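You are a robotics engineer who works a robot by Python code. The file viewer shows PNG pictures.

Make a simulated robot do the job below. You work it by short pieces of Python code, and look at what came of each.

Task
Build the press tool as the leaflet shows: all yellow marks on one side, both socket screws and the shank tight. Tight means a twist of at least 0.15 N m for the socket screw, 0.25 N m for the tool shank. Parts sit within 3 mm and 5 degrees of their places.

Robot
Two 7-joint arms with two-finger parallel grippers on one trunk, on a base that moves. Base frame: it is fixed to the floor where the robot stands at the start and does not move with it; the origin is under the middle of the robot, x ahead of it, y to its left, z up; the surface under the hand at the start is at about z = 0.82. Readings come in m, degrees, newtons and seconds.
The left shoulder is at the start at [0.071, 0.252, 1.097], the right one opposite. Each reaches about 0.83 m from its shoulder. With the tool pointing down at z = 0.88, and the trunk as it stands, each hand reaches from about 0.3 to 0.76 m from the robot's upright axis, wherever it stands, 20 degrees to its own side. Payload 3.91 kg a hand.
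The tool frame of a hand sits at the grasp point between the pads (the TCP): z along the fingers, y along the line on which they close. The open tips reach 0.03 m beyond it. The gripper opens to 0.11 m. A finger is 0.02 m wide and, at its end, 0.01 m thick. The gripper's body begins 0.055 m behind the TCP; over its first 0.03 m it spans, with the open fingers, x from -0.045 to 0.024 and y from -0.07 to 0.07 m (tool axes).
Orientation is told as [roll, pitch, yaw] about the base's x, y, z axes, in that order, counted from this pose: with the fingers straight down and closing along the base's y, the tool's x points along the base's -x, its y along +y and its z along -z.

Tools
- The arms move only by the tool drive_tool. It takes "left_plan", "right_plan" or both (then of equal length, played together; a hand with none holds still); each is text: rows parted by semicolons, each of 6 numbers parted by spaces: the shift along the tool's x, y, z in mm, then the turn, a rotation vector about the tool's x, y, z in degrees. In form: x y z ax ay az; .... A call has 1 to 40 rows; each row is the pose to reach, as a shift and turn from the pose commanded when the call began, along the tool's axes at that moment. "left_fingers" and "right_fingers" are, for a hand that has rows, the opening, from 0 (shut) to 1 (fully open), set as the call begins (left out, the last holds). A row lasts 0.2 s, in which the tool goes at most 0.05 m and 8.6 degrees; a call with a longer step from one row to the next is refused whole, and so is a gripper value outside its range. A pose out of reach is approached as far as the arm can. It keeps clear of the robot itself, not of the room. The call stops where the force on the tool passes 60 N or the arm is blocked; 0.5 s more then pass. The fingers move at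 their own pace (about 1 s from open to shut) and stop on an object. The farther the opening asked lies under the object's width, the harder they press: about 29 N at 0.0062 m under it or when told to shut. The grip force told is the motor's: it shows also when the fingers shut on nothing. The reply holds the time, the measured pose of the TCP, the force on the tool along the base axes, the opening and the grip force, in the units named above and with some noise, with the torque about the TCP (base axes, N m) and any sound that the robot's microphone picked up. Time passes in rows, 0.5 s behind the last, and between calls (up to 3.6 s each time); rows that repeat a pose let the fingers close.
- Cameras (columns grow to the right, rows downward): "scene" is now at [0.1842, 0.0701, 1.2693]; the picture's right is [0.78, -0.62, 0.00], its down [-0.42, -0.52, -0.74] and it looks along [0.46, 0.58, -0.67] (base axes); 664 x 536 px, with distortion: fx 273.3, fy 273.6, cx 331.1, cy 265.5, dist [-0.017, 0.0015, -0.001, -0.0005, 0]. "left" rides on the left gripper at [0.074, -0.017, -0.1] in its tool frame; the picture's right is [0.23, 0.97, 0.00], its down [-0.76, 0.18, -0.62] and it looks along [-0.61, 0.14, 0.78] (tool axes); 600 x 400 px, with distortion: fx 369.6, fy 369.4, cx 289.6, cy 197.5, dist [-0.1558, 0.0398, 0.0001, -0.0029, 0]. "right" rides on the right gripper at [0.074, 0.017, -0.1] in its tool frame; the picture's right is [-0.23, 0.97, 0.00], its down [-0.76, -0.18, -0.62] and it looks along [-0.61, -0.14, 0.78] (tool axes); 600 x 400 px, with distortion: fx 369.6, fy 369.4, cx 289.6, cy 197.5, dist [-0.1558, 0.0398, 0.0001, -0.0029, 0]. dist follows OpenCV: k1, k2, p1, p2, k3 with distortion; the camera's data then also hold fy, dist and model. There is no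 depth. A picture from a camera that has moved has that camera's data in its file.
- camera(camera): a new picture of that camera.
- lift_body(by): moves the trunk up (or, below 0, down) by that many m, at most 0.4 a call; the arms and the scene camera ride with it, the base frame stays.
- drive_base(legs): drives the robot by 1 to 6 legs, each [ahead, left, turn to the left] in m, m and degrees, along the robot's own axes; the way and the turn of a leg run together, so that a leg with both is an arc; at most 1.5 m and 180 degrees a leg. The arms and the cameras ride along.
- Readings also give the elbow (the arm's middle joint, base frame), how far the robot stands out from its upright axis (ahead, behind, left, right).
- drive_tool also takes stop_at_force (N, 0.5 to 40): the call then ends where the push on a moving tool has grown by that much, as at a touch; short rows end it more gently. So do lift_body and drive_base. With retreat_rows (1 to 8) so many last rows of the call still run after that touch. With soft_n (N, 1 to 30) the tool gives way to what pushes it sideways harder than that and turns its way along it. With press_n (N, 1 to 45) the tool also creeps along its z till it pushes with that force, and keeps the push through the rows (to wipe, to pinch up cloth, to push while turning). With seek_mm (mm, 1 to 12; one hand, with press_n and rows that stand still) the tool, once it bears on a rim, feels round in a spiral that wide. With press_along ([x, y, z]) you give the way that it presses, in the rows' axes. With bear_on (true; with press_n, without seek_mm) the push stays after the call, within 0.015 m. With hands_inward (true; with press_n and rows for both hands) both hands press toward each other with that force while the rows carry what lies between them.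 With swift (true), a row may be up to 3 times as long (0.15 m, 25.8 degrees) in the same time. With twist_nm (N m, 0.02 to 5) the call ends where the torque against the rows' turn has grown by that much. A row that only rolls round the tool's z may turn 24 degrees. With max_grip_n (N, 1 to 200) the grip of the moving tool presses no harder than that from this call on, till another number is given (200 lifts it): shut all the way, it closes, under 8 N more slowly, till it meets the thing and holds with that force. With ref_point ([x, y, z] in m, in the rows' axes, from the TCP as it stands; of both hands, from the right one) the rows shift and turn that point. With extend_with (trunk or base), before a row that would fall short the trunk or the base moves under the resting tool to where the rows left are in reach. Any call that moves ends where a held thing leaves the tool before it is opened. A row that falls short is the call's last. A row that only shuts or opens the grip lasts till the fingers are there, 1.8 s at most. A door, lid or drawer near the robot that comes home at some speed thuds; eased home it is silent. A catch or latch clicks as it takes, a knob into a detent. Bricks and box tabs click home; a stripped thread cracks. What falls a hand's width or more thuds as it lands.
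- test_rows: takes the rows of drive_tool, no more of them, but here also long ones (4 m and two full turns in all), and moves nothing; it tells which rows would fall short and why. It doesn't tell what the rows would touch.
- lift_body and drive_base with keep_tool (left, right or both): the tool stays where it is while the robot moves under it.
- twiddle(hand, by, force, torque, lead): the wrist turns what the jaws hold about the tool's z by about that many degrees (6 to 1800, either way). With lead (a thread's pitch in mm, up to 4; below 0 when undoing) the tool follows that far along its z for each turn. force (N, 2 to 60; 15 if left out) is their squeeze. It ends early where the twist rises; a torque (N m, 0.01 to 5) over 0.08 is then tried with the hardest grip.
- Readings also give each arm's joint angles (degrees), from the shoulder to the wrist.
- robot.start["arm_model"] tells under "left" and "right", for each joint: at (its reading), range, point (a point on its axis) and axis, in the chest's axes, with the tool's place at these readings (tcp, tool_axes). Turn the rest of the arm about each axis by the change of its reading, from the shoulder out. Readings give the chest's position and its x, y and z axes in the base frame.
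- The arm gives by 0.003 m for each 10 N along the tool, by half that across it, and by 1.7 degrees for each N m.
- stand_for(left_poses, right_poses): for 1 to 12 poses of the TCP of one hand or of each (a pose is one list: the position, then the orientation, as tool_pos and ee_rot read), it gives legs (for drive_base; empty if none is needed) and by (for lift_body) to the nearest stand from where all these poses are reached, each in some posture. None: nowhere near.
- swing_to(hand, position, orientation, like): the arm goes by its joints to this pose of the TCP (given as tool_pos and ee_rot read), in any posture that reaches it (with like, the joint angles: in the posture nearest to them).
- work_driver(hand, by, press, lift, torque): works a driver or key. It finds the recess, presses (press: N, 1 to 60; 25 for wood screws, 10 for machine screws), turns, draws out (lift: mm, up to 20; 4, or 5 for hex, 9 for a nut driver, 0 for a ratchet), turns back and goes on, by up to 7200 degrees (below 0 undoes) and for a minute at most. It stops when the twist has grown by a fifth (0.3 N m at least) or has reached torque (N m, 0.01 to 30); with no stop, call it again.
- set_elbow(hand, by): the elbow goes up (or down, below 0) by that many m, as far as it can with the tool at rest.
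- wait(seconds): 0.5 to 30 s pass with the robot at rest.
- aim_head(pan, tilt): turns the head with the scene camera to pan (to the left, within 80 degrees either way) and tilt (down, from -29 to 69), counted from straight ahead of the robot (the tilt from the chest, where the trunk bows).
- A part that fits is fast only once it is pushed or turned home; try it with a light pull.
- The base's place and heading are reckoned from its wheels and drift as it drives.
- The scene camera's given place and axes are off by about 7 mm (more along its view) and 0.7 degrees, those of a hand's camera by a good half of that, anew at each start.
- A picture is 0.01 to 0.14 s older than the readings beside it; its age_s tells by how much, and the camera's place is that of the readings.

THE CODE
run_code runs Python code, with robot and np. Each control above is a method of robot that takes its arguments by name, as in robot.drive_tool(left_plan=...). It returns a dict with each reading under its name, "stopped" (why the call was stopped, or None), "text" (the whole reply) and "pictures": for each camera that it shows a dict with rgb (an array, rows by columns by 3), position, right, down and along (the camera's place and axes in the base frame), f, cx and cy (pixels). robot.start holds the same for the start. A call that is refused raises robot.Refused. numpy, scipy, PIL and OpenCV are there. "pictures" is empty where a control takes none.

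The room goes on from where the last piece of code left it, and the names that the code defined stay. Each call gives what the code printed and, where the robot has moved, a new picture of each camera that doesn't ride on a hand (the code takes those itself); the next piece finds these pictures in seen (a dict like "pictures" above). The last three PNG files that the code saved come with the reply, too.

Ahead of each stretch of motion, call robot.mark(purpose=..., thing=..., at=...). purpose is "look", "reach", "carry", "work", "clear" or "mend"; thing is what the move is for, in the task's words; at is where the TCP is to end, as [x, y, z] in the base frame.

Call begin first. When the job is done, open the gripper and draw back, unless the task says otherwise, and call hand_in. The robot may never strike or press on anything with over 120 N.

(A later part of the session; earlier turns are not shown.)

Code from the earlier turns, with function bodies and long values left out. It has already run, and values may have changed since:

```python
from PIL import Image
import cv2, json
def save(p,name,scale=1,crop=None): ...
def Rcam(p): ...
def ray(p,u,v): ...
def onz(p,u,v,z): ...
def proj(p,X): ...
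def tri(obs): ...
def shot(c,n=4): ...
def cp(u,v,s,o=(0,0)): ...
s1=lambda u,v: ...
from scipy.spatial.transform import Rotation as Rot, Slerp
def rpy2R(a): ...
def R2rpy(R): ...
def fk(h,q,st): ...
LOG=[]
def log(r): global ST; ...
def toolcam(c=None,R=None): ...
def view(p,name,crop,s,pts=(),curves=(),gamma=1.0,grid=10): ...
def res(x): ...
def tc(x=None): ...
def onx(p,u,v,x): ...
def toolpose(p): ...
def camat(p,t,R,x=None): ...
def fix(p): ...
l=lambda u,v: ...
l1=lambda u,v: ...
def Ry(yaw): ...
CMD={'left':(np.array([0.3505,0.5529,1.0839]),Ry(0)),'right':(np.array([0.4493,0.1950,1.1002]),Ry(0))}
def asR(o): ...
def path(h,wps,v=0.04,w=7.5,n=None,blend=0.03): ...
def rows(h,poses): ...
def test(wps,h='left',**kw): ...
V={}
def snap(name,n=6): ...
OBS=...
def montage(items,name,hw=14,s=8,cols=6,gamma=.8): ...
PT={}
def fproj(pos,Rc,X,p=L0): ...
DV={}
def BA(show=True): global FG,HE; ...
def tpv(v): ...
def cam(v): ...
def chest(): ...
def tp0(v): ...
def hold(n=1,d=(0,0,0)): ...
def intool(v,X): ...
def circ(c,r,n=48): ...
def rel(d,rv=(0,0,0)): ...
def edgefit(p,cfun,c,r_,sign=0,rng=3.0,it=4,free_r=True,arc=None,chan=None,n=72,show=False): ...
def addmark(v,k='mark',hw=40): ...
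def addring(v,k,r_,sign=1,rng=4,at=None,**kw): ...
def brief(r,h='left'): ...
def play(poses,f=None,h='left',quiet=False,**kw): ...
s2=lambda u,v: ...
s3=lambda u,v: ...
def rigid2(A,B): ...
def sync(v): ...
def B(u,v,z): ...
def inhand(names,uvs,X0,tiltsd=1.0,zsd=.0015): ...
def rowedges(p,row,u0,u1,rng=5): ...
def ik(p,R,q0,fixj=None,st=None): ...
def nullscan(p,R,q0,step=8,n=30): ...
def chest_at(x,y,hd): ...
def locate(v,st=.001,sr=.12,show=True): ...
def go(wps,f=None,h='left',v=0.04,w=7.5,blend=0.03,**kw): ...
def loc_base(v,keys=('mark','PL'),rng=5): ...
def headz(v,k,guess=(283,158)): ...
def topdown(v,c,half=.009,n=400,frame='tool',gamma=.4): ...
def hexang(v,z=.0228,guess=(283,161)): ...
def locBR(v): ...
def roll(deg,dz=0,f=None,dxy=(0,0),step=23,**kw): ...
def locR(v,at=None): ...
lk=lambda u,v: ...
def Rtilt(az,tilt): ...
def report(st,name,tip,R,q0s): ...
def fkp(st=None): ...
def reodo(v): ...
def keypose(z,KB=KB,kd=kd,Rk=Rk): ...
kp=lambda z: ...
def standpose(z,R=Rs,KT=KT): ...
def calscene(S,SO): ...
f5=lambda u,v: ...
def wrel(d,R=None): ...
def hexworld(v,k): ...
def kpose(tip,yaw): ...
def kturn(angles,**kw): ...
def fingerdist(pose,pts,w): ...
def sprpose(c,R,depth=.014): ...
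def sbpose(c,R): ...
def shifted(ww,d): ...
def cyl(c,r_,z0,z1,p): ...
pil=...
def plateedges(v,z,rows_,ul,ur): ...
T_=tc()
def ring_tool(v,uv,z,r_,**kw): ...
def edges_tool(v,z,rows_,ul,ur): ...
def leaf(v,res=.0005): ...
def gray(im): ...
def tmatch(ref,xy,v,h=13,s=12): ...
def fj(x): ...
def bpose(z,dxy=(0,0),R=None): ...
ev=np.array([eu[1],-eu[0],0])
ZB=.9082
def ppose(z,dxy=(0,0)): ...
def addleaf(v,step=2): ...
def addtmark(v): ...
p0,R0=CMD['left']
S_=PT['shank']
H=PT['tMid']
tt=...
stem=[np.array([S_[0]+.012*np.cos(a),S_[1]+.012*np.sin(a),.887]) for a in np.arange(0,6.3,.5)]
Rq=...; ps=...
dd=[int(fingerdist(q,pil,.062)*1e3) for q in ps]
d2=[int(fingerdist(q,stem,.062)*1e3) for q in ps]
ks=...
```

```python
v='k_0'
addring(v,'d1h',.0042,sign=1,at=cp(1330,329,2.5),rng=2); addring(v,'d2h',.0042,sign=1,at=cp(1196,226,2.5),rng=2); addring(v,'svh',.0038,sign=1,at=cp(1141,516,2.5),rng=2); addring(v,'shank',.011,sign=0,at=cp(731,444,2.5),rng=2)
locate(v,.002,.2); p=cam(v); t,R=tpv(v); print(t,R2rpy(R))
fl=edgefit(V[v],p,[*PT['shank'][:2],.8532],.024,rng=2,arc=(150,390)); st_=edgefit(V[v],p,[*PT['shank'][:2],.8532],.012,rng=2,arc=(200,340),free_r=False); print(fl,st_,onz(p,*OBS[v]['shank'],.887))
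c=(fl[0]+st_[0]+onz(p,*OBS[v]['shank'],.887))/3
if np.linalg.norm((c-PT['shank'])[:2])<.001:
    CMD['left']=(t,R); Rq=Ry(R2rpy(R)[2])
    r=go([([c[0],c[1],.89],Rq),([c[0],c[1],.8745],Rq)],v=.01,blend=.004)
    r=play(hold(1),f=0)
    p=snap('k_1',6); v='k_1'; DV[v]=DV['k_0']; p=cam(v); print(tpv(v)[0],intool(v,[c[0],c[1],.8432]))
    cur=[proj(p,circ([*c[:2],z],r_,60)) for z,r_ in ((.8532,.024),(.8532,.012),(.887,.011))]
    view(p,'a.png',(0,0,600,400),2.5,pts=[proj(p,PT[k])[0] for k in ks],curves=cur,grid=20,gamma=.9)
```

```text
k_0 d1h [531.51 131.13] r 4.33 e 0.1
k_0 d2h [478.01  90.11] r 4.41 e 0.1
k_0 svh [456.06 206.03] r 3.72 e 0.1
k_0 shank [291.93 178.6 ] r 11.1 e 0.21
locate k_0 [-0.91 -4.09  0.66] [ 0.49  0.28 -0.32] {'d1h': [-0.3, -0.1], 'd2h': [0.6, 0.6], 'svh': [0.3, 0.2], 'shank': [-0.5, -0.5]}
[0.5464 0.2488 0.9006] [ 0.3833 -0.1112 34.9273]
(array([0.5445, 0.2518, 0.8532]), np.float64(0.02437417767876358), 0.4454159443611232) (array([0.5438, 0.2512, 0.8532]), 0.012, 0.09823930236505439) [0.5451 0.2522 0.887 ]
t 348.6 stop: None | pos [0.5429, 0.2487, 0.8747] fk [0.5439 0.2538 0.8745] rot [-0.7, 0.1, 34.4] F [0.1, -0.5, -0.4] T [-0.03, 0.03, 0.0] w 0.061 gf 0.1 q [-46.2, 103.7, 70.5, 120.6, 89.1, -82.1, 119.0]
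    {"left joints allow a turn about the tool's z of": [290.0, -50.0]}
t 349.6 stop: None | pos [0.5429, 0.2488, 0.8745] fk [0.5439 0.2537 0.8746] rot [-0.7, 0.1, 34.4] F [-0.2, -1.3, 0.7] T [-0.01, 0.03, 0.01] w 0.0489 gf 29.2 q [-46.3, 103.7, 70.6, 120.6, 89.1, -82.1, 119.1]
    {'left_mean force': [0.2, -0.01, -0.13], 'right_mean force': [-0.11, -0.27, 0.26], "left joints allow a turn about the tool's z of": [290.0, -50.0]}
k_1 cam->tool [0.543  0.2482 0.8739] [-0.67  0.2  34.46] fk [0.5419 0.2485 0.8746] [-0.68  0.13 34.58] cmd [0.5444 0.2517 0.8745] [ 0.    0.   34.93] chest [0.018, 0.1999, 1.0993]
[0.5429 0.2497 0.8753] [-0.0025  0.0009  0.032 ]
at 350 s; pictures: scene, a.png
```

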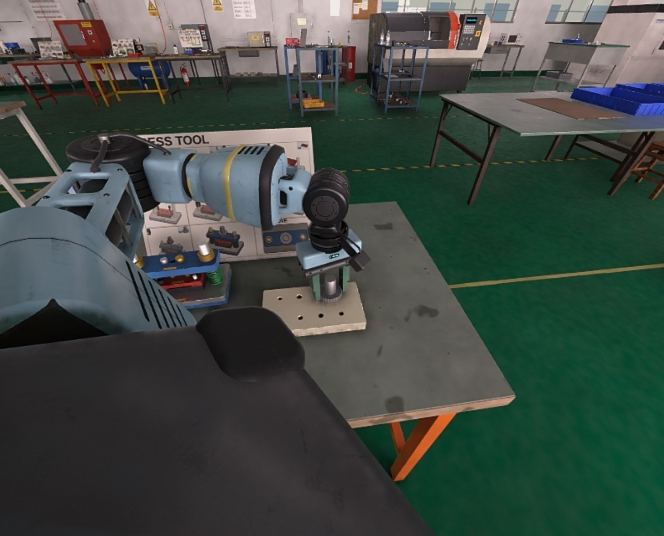

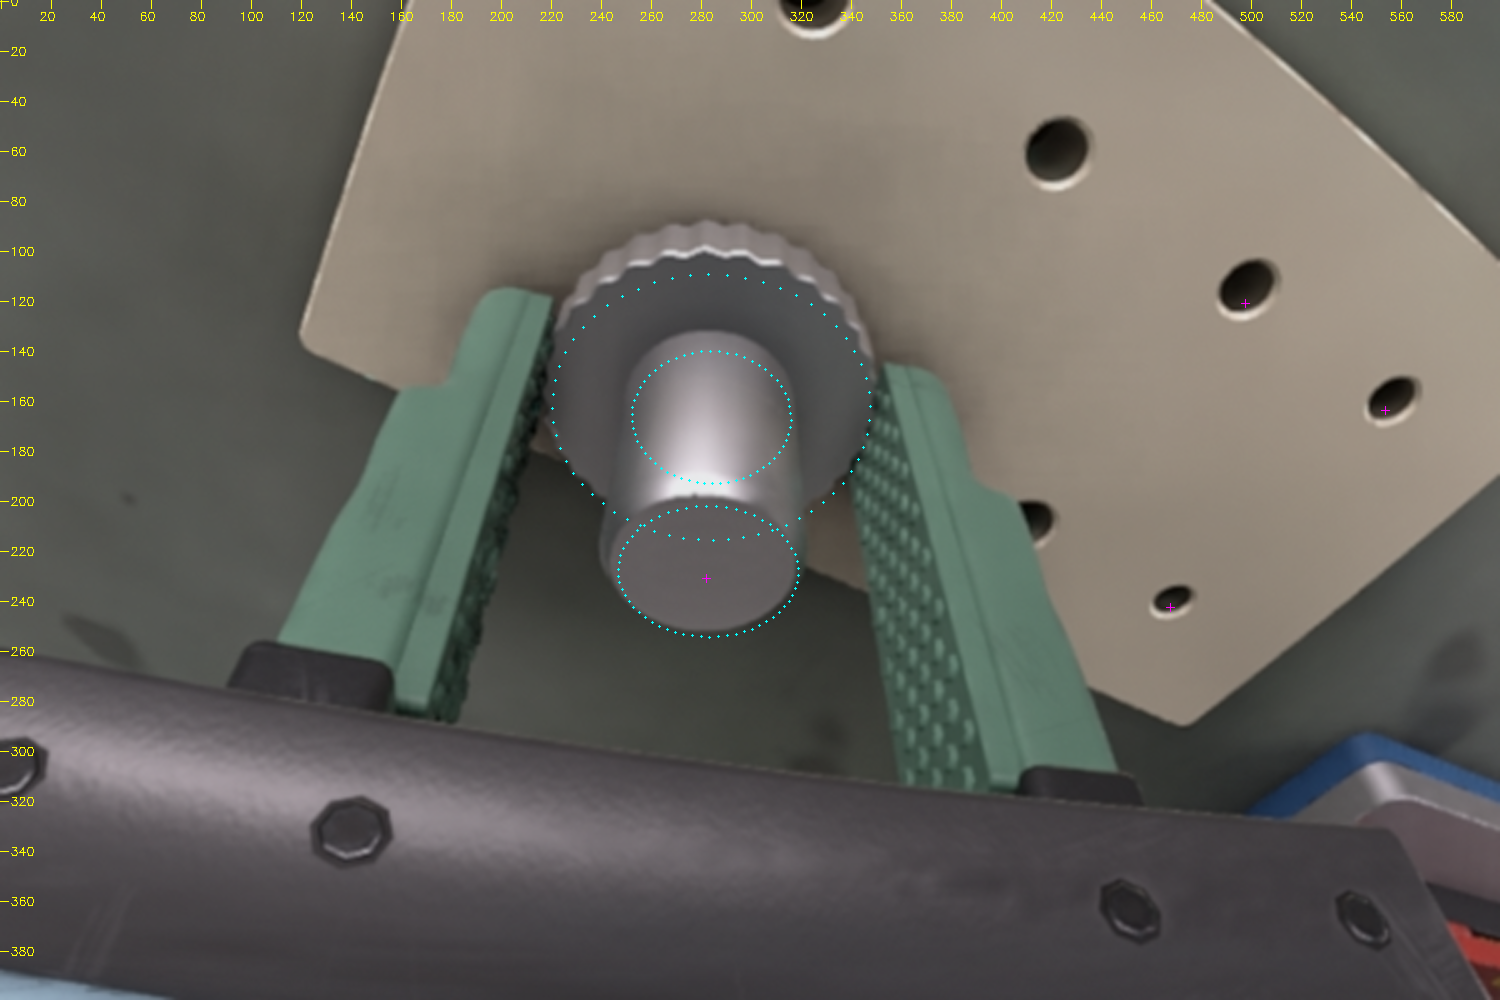

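```python
v='k_1'; DV.pop(v)
addring(v,'d1h',.0042,sign=1,at=cp(1391,399,2.5),rng=2); addring(v,'d2h',.0042,sign=1,at=cp(1246,287,2.5),rng=2); addring(v,'svh',.0038,sign=1,at=cp(1172,599,2.5),rng=2); addring(v,'shank',.011,sign=0,at=cp(703,563,2.5),rng=2)
locate(v,.002,.2); t,R=tpv(v); print(t,R2rpy(R))
def shank_in_hand(v,zf=.0213,show=None):
    a=ring_tool(v,[0,0,zf],0,.0247,rng=4,arc=(200,340),free_r=False); b=ring_tool(v,a[0],0,.0125,rng=3,arc=(200,340),free_r=False); c=ring_tool(v,a[0]-[0,0,.034],0,.0113,rng=4)
    print(v,[((x[0]*1e3).round(2).tolist(),round(float(x[1])*1e3,2)) for x in (a,b,c)])
    if show: view(V[v],show,(190,60,380,280),5,curves=[proj(T_,circ(x[0],x[1],60)) for x in (a,b,c)],grid=20,gamma=.8)
    return a[0],b[0],c[0]
a,b,c=shank_in_hand('k_1',t[2]-.8532,'b.png')
CMD['left']=(t,R); p0,R0=t,R; H=PT['tMid']; Rh=Ry(111.6)
robot.mark(purpose='carry',thing='tool shank',at=[H[0],H[1],.955])
ps=path('left',[(p0+[0,0,.065],R0),([.47,.44,.99],Ry(85)),([.462,.545,.992],Ry(108)),([H[0],H[1],.99],Rh),([H[0],H[1],.973],Rh)],blend=.025,v=.035)
dd=[int(fingerdist(q,pil,.049)*1e3) for q in ps]; print(dd,[int(min(np.linalg.norm(q[0][:2]-PT[k][:2]) for k in('PL','PR'))*1e3) for q in ps])
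tt=robot.test_rows(left_plan=rows('left',ps))['text']; print(tt)
if 'every' in tt and min(dd)>15:
    r=play(ps)
    p=snap('k_2',8); v='k_2'; DV[v]=DV['p6']; p=cam(v)
    ks=['PL','PR','hSv','tMid','tBig','tmark','mark','dotC','dotA']
    view(p,'a.png',(0,0,600,400),2.5,pts=[proj(p,PT[k])[0] for k in ks],grid=20,gamma=.8)
    sc=shot('scene',6); view(sc,'c.png',(110,180,250,300),8,grid=20,gamma=.8)
```

```text
k_1 d1h [556.14 158.91] r 4.3 e 0.1
k_1 d2h [498.18 114.24] r 4.38 e 0.1
k_1 svh [468.49 239.09] r 3.73 e 0.1
k_1 shank [280.66 226.41] r 11.19 e 0.1
locate k_1 [ 0.49 -1.83  0.19] [ 0.56  0.31 -0.42] {'d1h': [-0.5, -0.2], 'd2h': [0.7, 0.8], 'svh': [0.4, 0.1], 'shank': [-0.5, -0.5]}
[0.5443 0.2519 0.8748] [-0.0391  0.0702 34.7895]
k_1 [([-0.09, -0.05, 21.58], 24.7), ([0.5, -0.16, 21.58], 12.5), ([-0.55, -0.24, -12.42], 11.19)]
[164, 165, 162, 149, 134, 127, 122, 108, 80, 57, 34, 31, 40, 48, 53, 53] [257, 257, 247, 228, 201, 175, 150, 127, 107, 92, 75, 71, 75, 68, 68, 68]
every row is in reach
t 353.2 stop: None | pos [0.5098, 0.5702, 0.972] fk [0.5071 0.5755 0.9719] rot [-0.4, 0.3, 111.4] F [-0.2, -0.2, -2.0] T [-0.02, 0.01, 0.04] w 0.0489 gf 28.5 q [-51.5, 53.0, 100.6, 119.9, 94.3, -106.5, 145.1]
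    {"left joints allow a turn about the tool's z of": [310.0, -20.0]}
k_2 cam->tool [0.51   0.5717 0.9718] [ -0.37   0.38 111.31] fk [0.5087 0.5706 0.9719] [ -0.36   0.44 111.34] cmd [0.5112 0.5728 0.973 ] [  0.    0.  111.6] chest [0.0182, 0.2, 1.0988]
at 353 s; pictures: scene, b.png, a.png, c.png
```

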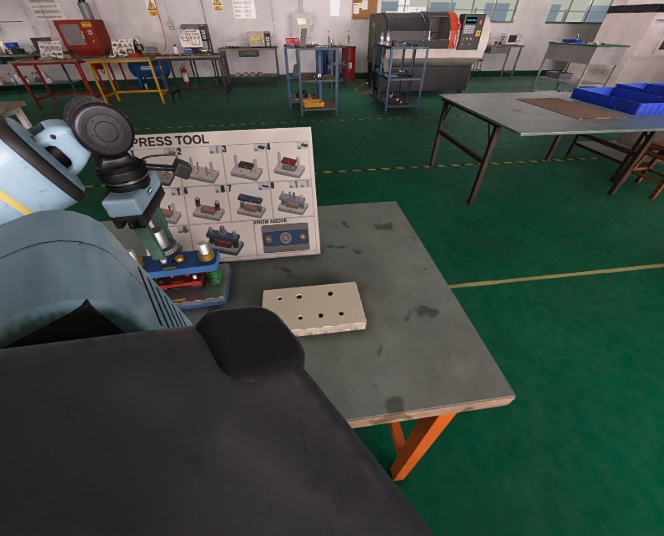

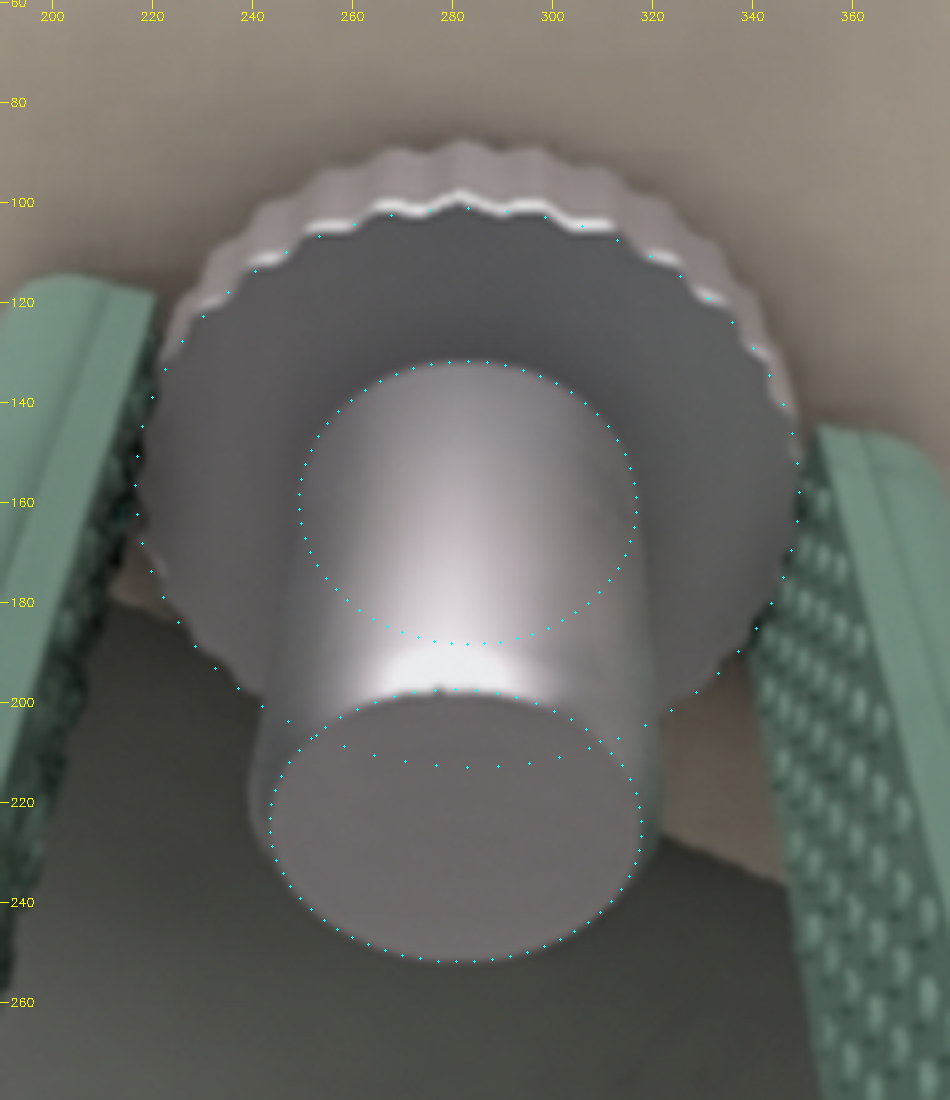

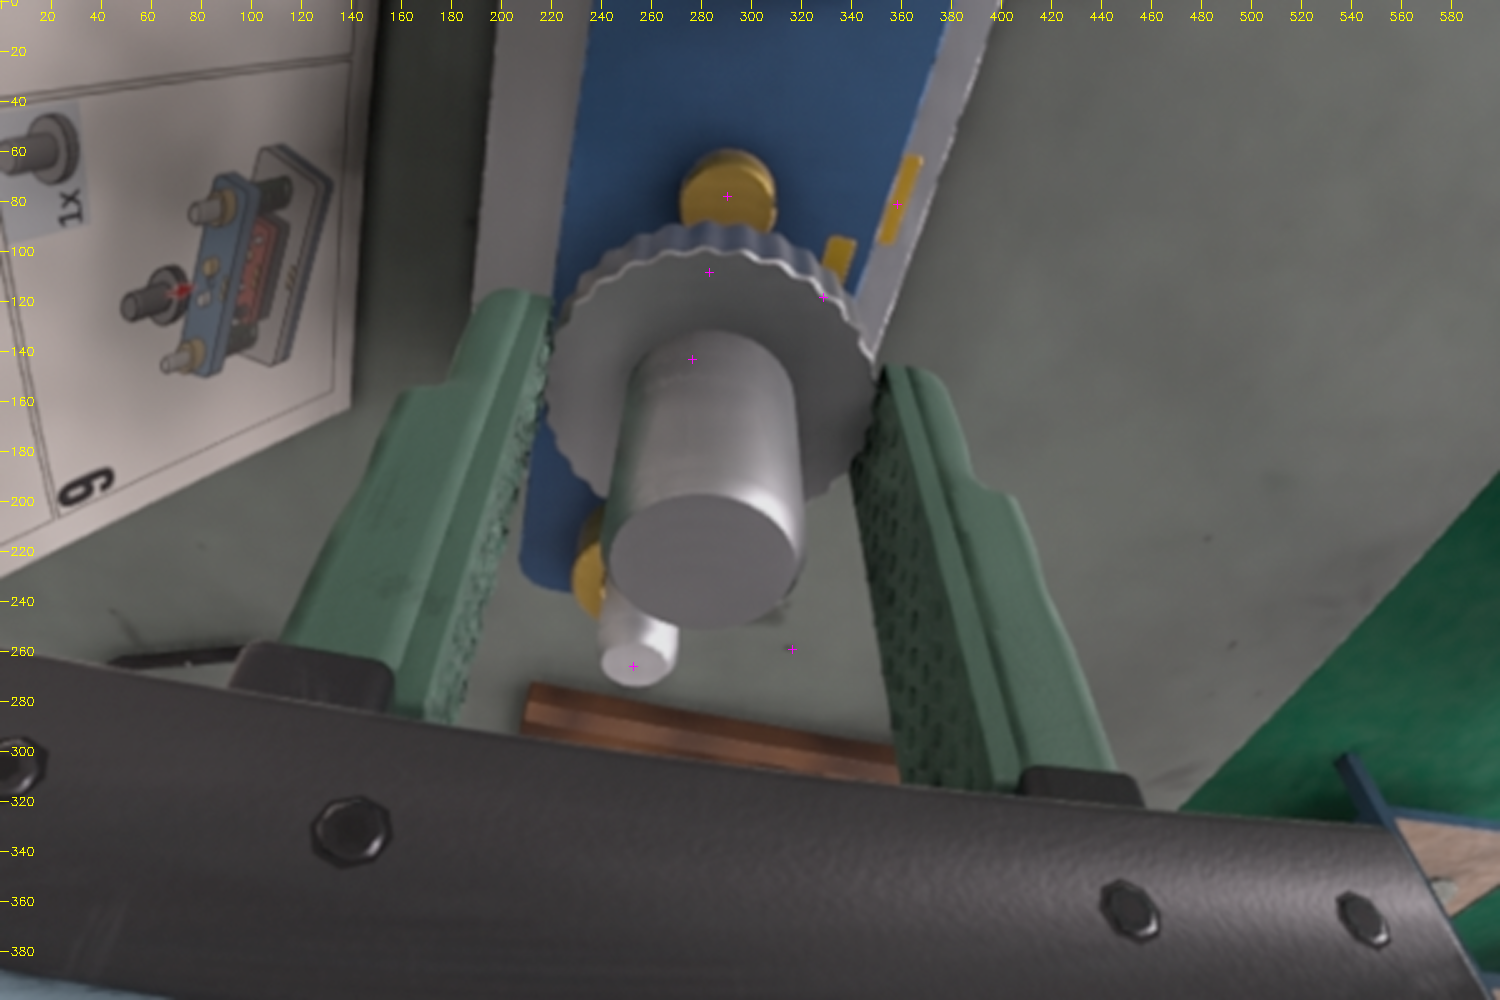

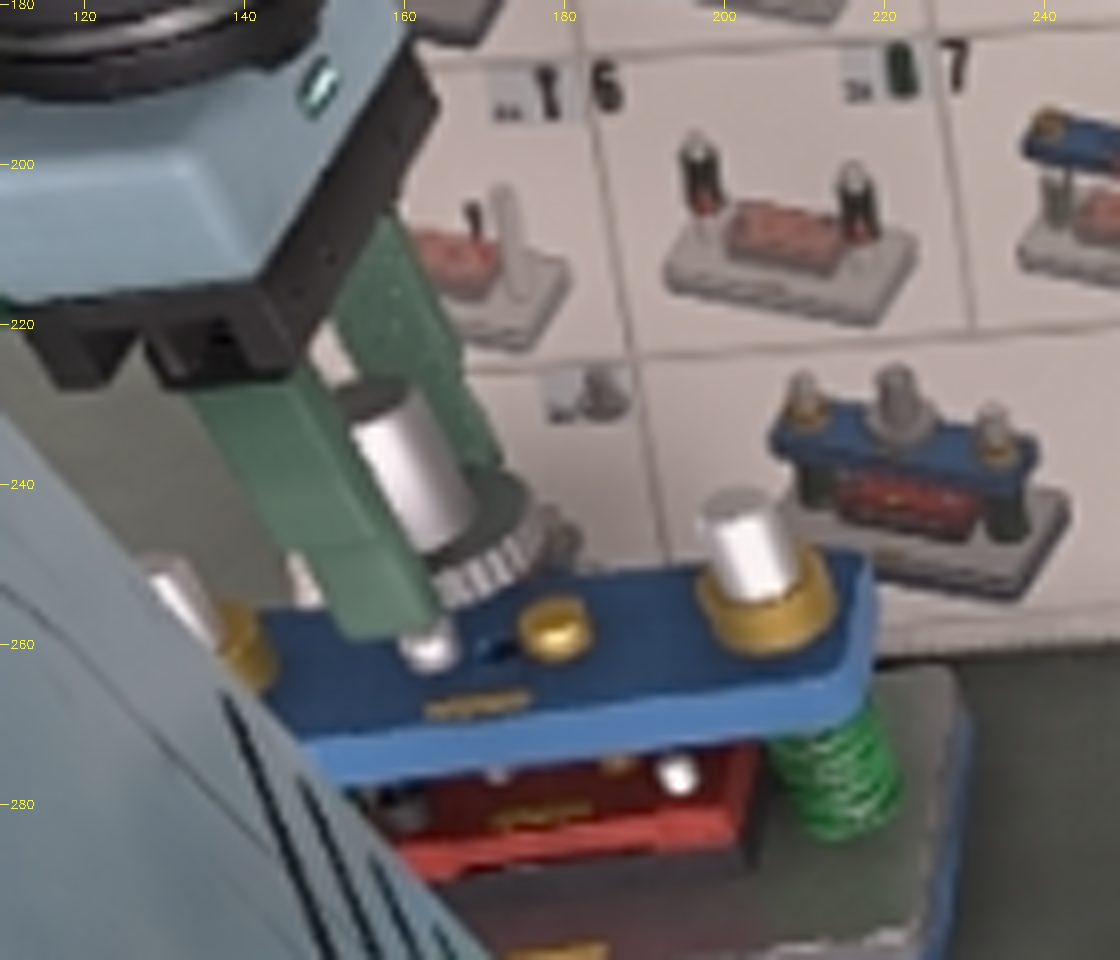

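```python
v='k_2'; PT['hGd']=PT['tBig']+[.0001,0,.007]
addring(v,'PL',.0064,sign=0,at=cp(634,664,2.5),rng=2,free_r=False); addring(v,'hGd',.0077,sign=0,at=cp(727,209,2.5),rng=1.5,arc=(160,380)); addmark(v,'mark',24) 
p=cam(v); im=p['rgb'].astype(float); y=(im[...,0]+im[...,1])/2-im[...,2]; mk=np.zeros(y.shape,bool); mk[56:102,347:372]=True; ys,xs=np.nonzero(mk&(y>.5*y[mk].max())); OBS[v]['mark']=tuple(proj(p,np.array([onz(p,a,b,PT['mark'][2]) for a,b in zip(xs,ys)]).mean(0))[0])
addleaf(v,1)
locate(v,.003,.4); p=cam(v); t,R=tpv(v); print(t,R2rpy(R))
shank_in_hand(v,.0216)
STIP=np.array([0,-.0001,.048]); print('tip',t+R@STIP,H)
o=plateedges(v,ZB,np.arange(4,80,2),lambda y:235.5-y*.13,lambda y:378-y*.265); n=ev[:2]; print([((x[0]-H[:2])@n*1e3,x[2]) for x in o])
view(p,'a.png',(250,45,380,130),8,pts=[proj(p,PT[k])[0] for k in ks],curves=[proj(p,circ(PT['hGd'],.0077,40)),proj(p,circ(PT['tBig'],.008,40))],grid=20,gamma=.8)
```

```text
k_2 PL [253.29 265.58] r 6.4 e 0.1
k_2 hGd [289.88  83.41] r 7.68 e 0.2
k_2 mark [355.58  82.78]
locate k_2 [ 1.83 -0.72 -0.35] [ 0.46  0.25 -0.41] {'PL': [-0.2, 0.2], 'hGd': [0.3, -0.5], 'mark': [-0.5, 0.4], 'lf0': [0.4, -0.0], 'lf1': [0.0, -0.1], 'lf3': [-0.1, 0.5], 'lf15': [-0.1, -0.5]}
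[0.509  0.5747 0.9715] [ -0.2948  -0.0868 111.5501]
k_2 [([0.34, -0.7, 21.6], 24.7), ([0.5, -0.01, 21.6], 12.5), ([-0.43, -0.36, -12.4], 11.12)]
tip [0.5093 0.5749 0.9235] [0.5112 0.5728 0.9082]
[(np.float64(27.68719120228733), np.float64(21.55133172812444)), (np.float64(-28.263892284041244), np.float64(21.461752837721846))]
at 353 s; pictures: a.png
```

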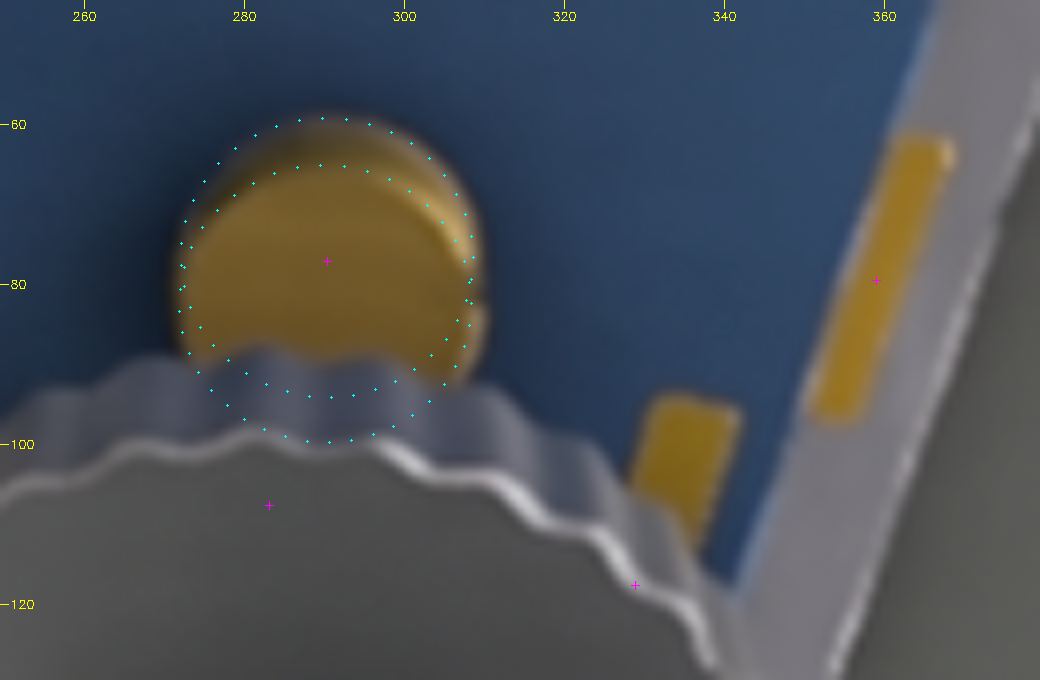

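```python
CMD['left']=tpv('k_2'); Rh=rpy2R([-.1,0,111.55]); HX=np.array([.5112,.5727])
def spose(z,R=None): R=Rh if R is None else R; return (np.r_[HX-(R@STIP)[:2],z],R)
r=play([spose(z) for z in (.968,.964,.961,.959,.957,.955,.953,.951,.949,.947)],stop_at_force=6)
p=snap('k_3',6); v='k_3'; DV[v]=DV['k_2']; p=cam(v); t,R=tpv(v); print(t,t+R@STIP); shank_in_hand(v,.0216)
view(p,'a.png',(0,0,600,400),2.5,pts=[proj(p,PT[k])[0] for k in ks],grid=20,gamma=.8)
```

```text
t 355.1 stop: stopped in row 7 (left hand): the force on the tool changed by as much as was asked; the commanded pose now lies on the row's line, as far along as the tool got | pos [0.5106, 0.5684, 0.9552] fk [0.5094 0.5729 0.9547] rot [-0.3, 0.9, 111.5] F [-0.5, 0.1, -2.9] T [0.01, -0.02, 0.0] w 0.0489 gf 28.5 q [-51.0, 52.5, 97.2, 120.4, 92.8, -103.6, 144.9]
    {"left joints allow a turn about the tool's z of": [310.0, -20.0]}
k_3 cam->tool [0.5102 0.5691 0.9547] [ -0.3    0.85 111.37] fk [0.5109 0.568  0.9547] [ -0.41   0.92 111.27] cmd [0.5094 0.5729 0.9547] [ -0.1    0.   111.89] chest [0.0181, 0.2, 1.0988]
[0.5112 0.5721 0.9544] [0.5117 0.572  0.9064]
k_3 [([0.21, -0.75, 21.6], 24.7), ([0.4, -0.19, 21.6], 12.5), ([-0.29, -0.2, -12.4], 11.24)]
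at 355 s; pictures: scene, a.png
```

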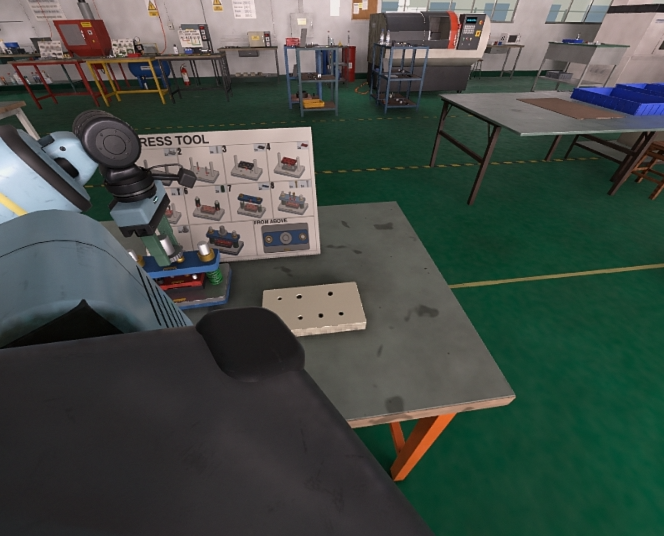

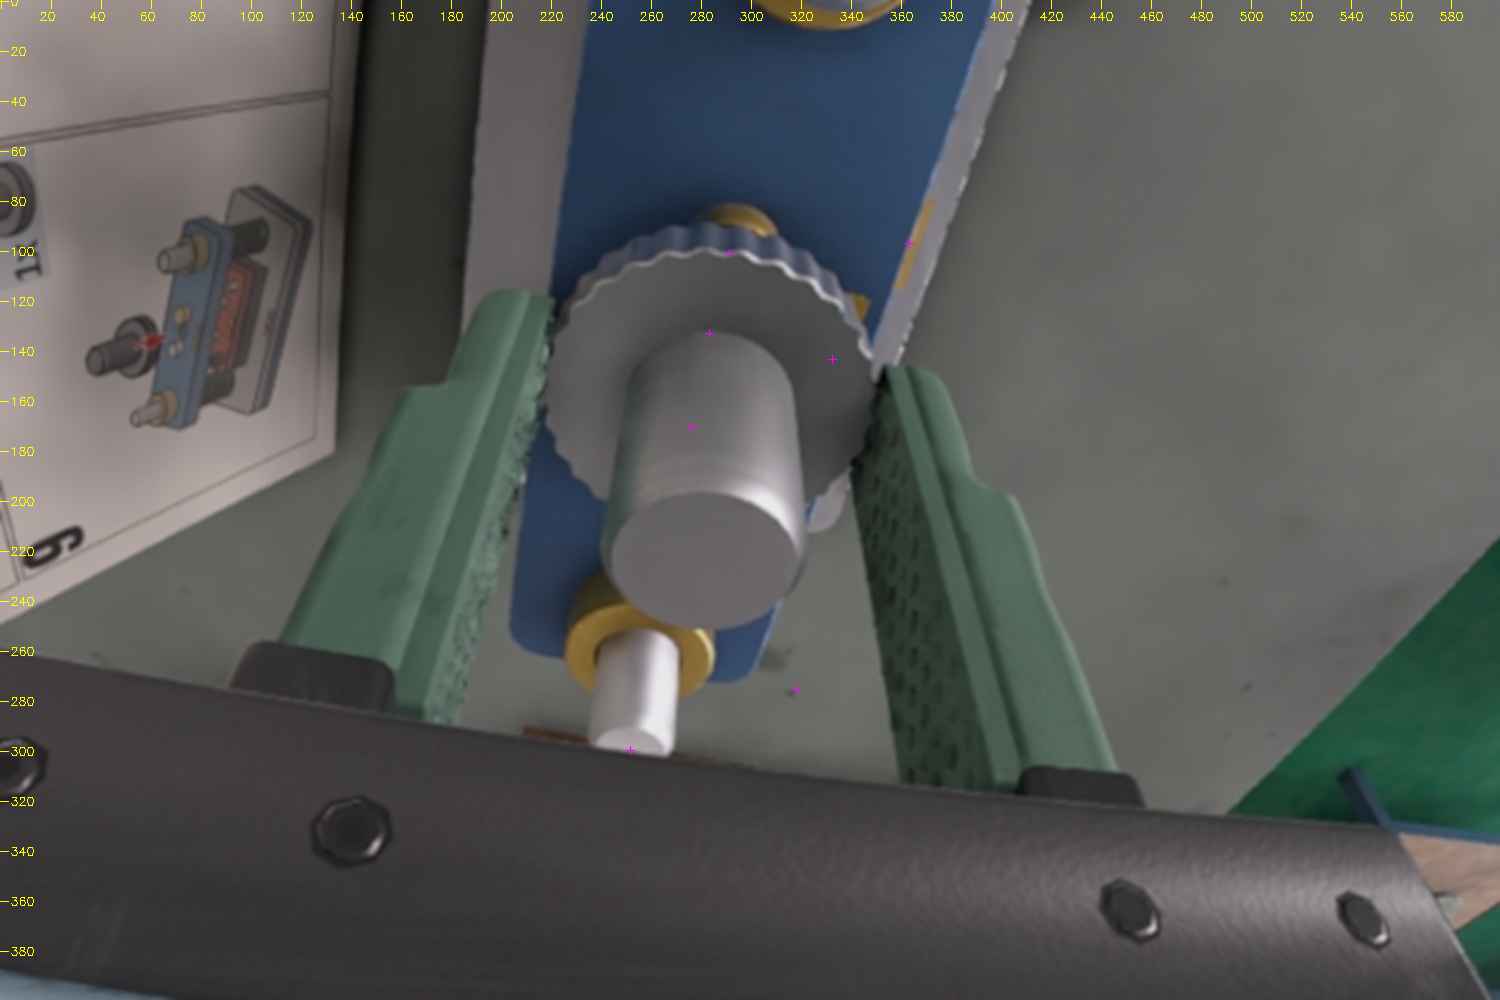

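```python
t,R=tpv('k_3'); y_=R2rpy(R)[2]
CMD['left']=(t,Rot.from_rotvec([-.48,-.57,0],degrees=True).as_matrix()@Ry(y_))
tip=CMD['left'][0]+CMD['left'][1]@[0,0,.048]; print(tip)
P0=np.array([HX[0]+.0002,HX[1]-.0004,t[2]-.0022])
robot.mark(purpose='work',thing='tool shank',at=[HX[0],HX[1],.947])
ps=[(P0,Ry(y_))]+[(P0,Ry(y_-a)) for a in [10,25]+list(np.linspace(45,305,14))]
r=play(ps,twist_nm=.2)
p=snap('k_4',6); v='k_4'; DV[v]=(DV['k_2']+DV['p6'])/2; p=cam(v); t,R=tpv(v); print(t,t+R@STIP); shank_in_hand(v,.0216)
view(p,'a.png',(0,0,600,400),2.5,pts=[proj(p,PT[k])[0] for k in ks],grid=20,gamma=.8)
```

```text
[0.5117 0.5717 0.9064]
t 356.4 stop: stopped in row 4 (left hand): the torque grew by the amount asked; the commanded pose is now the measured one | pos [0.5107, 0.5681, 0.9551] fk [0.5094 0.5725 0.9547] rot [-0.4, 0.2, 86.3] F [-0.2, 0.1, -2.2] T [0.0, -0.01, -0.03] w 0.0489 gf 28.4 q [-49.6, 52.9, 96.6, 120.4, 92.2, -105.0, 120.0]
    {"left joints allow a turn about the tool's z of": [290.0, -50.0]}
k_4 cam->tool [0.5131 0.5687 0.9547] [-0.36  0.25 86.15] fk [0.5109 0.5676 0.9547] [-0.39  0.24 86.07] cmd [0.5094 0.5725 0.9547] [ 0.    0.   86.69] chest [0.0182, 0.1999, 1.0988]
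[0.5112 0.5719 0.9546] [0.5115 0.5718 0.9066]
k_4 [([-0.21, -0.8, 21.6], 24.7), ([0.22, -0.03, 21.6], 12.5), ([-0.76, -0.07, -12.4], 11.17)]
at 356 s; pictures: scene, a.png
```

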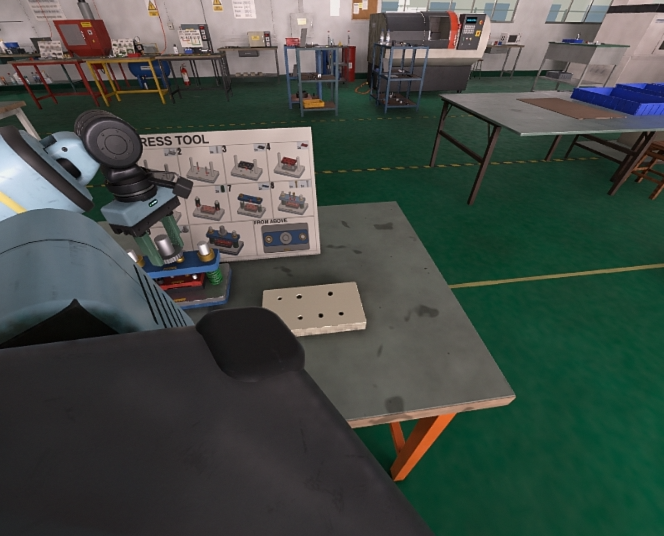

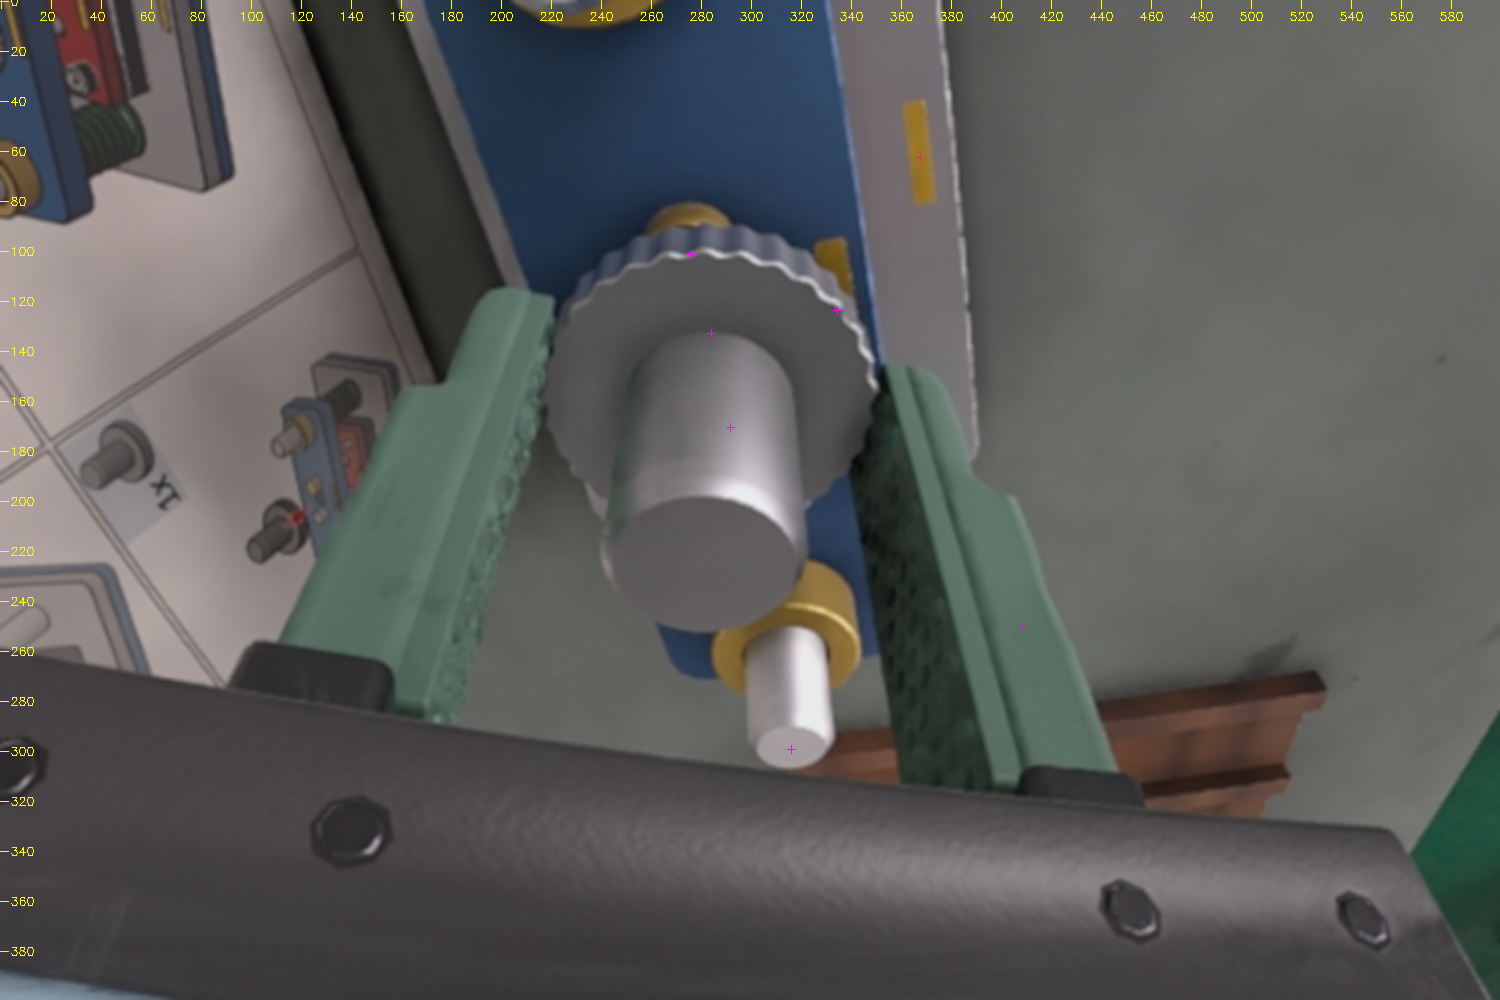

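```python
def unroll(v,c=(0,0,.0216)):
    a=np.radians(np.arange(-70,70,.125)); rr=np.arange(.031,.021,-.00005); X=np.stack([c[0]+rr[:,None]*np.cos(a),c[1]+rr[:,None]*np.sin(a),c[2]+0*rr[:,None]*a],-1)
    q=proj(T_,X.reshape(-1,3)).reshape(len(rr),len(a),2).astype(np.float32); im=cv2.remap(np.clip(V[v]['rgb'],0,255).astype(np.uint8),q[...,0],q[...,1],cv2.INTER_CUBIC)
    im=(255*(im/255.)**.7).astype(np.uint8).copy()
    for d in range(-60,61,10): x=int((d+70)*8); cv2.line(im,(x,185),(x,200),(255,255,0),1); cv2.putText(im,str(d),(x+2,196),0,.4,(255,255,0),1)
    return im
Image.fromarray(np.vstack([unroll(v) for v in ('k_1','k_2','k_3','k_4')])).save('a.png')
print(LOG[-1]['text'][-400:])
```

```text
travel left (down, up): [-0.353, 0.161]
robot x, y, heading: [-0.0228, 0.2331, -40.6]
stands out: [0.428, 0.306, 0.653, 0.592]
chest position: [0.0182, 0.1999, 1.0988]
chest axes: [[0.653, -0.5614, -0.5084], [0.6519, 0.7583, -0.0001], [0.3856, -0.3314, 0.8611]]
head pan, tilt: [51.4, 42.1]
stopped in row 4 (left hand): the torque grew by the amount asked; the commanded pose is now the measured one
at 356 s; pictures: a.png
```

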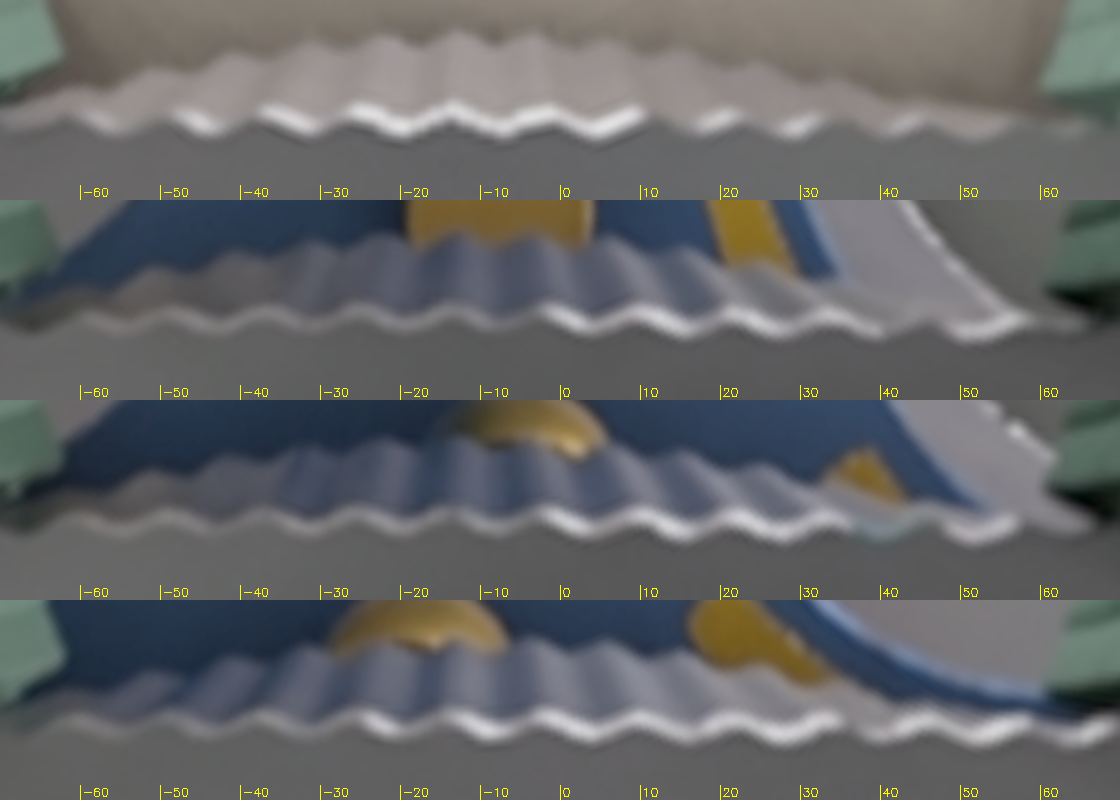

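```python
t,R=CMD['left']; y_=R2rpy(R)[2]; P0=t+[0,0,-.002]
r=play([(P0,Ry(y_))]+[(P0,Ry(y_-a)) for a in (3,8,14,20,25,28,30)],twist_nm=.25)
p=snap('k_5',6); v='k_5'; DV[v]=DV['k_4']; shank_in_hand(v,.0216)
Image.fromarray(np.vstack([unroll(v) for v in ('k_3','k_4','k_5')])).save('a.png')
```

```text
t 358.3 stop: None | pos [0.5108, 0.5681, 0.955] fk [0.5092 0.5732 0.9544] rot [-0.4, 0.1, 56.6] F [0.7, 0.1, 2.7] T [-0.02, 0.02, 0.02] w 0.0489 gf 29.4 q [-49.2, 52.9, 96.3, 120.2, 92.1, -105.2, 90.4]
    {"left joints allow a turn about the tool's z of": [260.0, -80.0]}
k_5 cam->tool [0.5127 0.5686 0.9542] [-0.44  0.21 56.69] fk [0.5108 0.5683 0.9544] [-0.43  0.16 56.66] cmd [0.5094 0.5725 0.9527] [ 0.    0.   56.69] chest [0.0179, 0.1998, 1.099]
k_5 [([-0.47, -0.39, 21.6], 24.7), ([0.27, -0.08, 21.6], 12.5), ([-0.73, -0.09, -12.4], 11.14)]
at 358 s; pictures: scene, a.png
```

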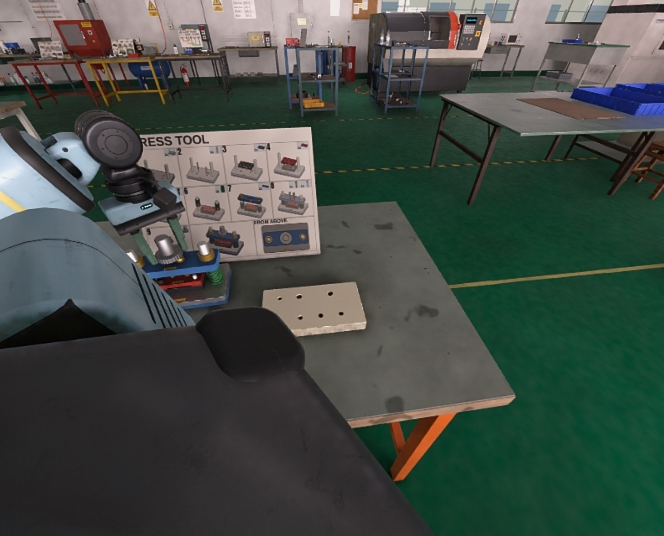

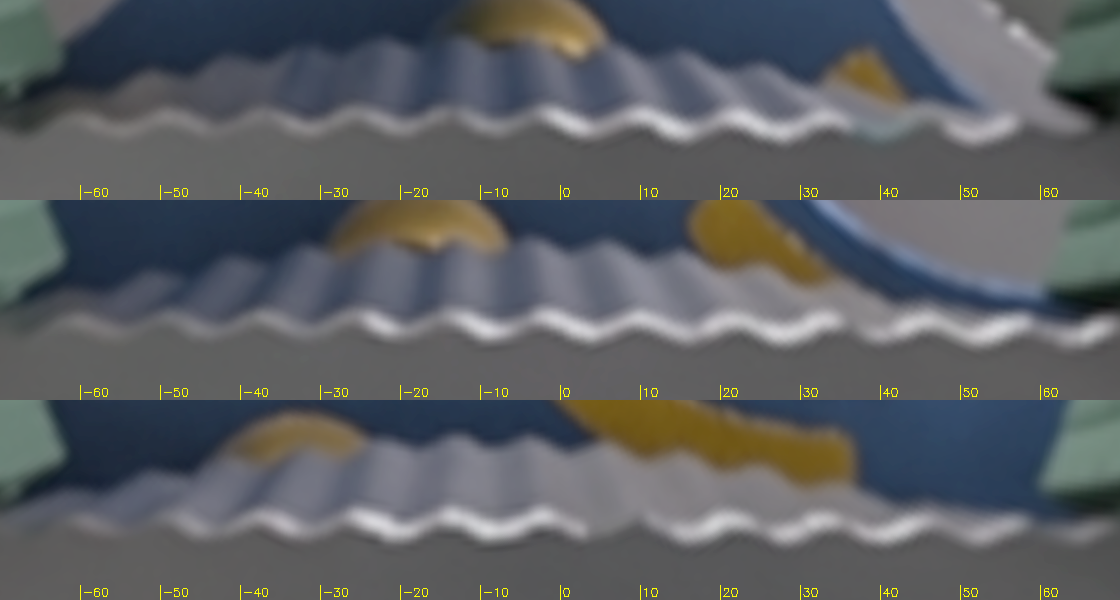

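```python
r=roll(246,dz=.7)
p=snap('k_6',6); v='k_6'; DV[v]=DV['k_4']; shank_in_hand(v,.0216)
Image.fromarray(np.vstack([unroll(v) for v in ('k_5','k_6')])).save('b.png')
p=cam(v); view(p,'a.png',(0,0,600,400),2.5,pts=[proj(p,PT[k])[0] for k in ks],grid=20,gamma=.8)
```

```text
t 361.0 stop: None | pos [0.5116, 0.5684, 0.9518] fk [0.51   0.5717 0.9536] rot [0.1, 0.1, 170.3] F [-1.2, -0.4, 1.8] T [0.21, 0.04, 0.01] w 0.0489 gf 29.0 q [-46.8, 53.3, 95.2, 120.1, 91.3, -106.9, -155.8]
    {"left joints allow a turn about the tool's z of": [10.0, -320.0]}
k_6 cam->tool [0.5108 0.5681 0.9532] [  0.03   0.08 170.27] fk [0.5115 0.5668 0.9536] [  0.18   0.04 170.26] cmd [0.5094 0.5725 0.952 ] [  0.     0.   170.69] chest [0.0182, 0.1988, 1.0986]
k_6 [([0.16, 0.34, 21.6], 24.7), ([0.08, -0.03, 21.6], 12.5), ([-0.77, 0.19, -12.4], 11.23)]
at 361 s; pictures: scene, b.png, a.png
```

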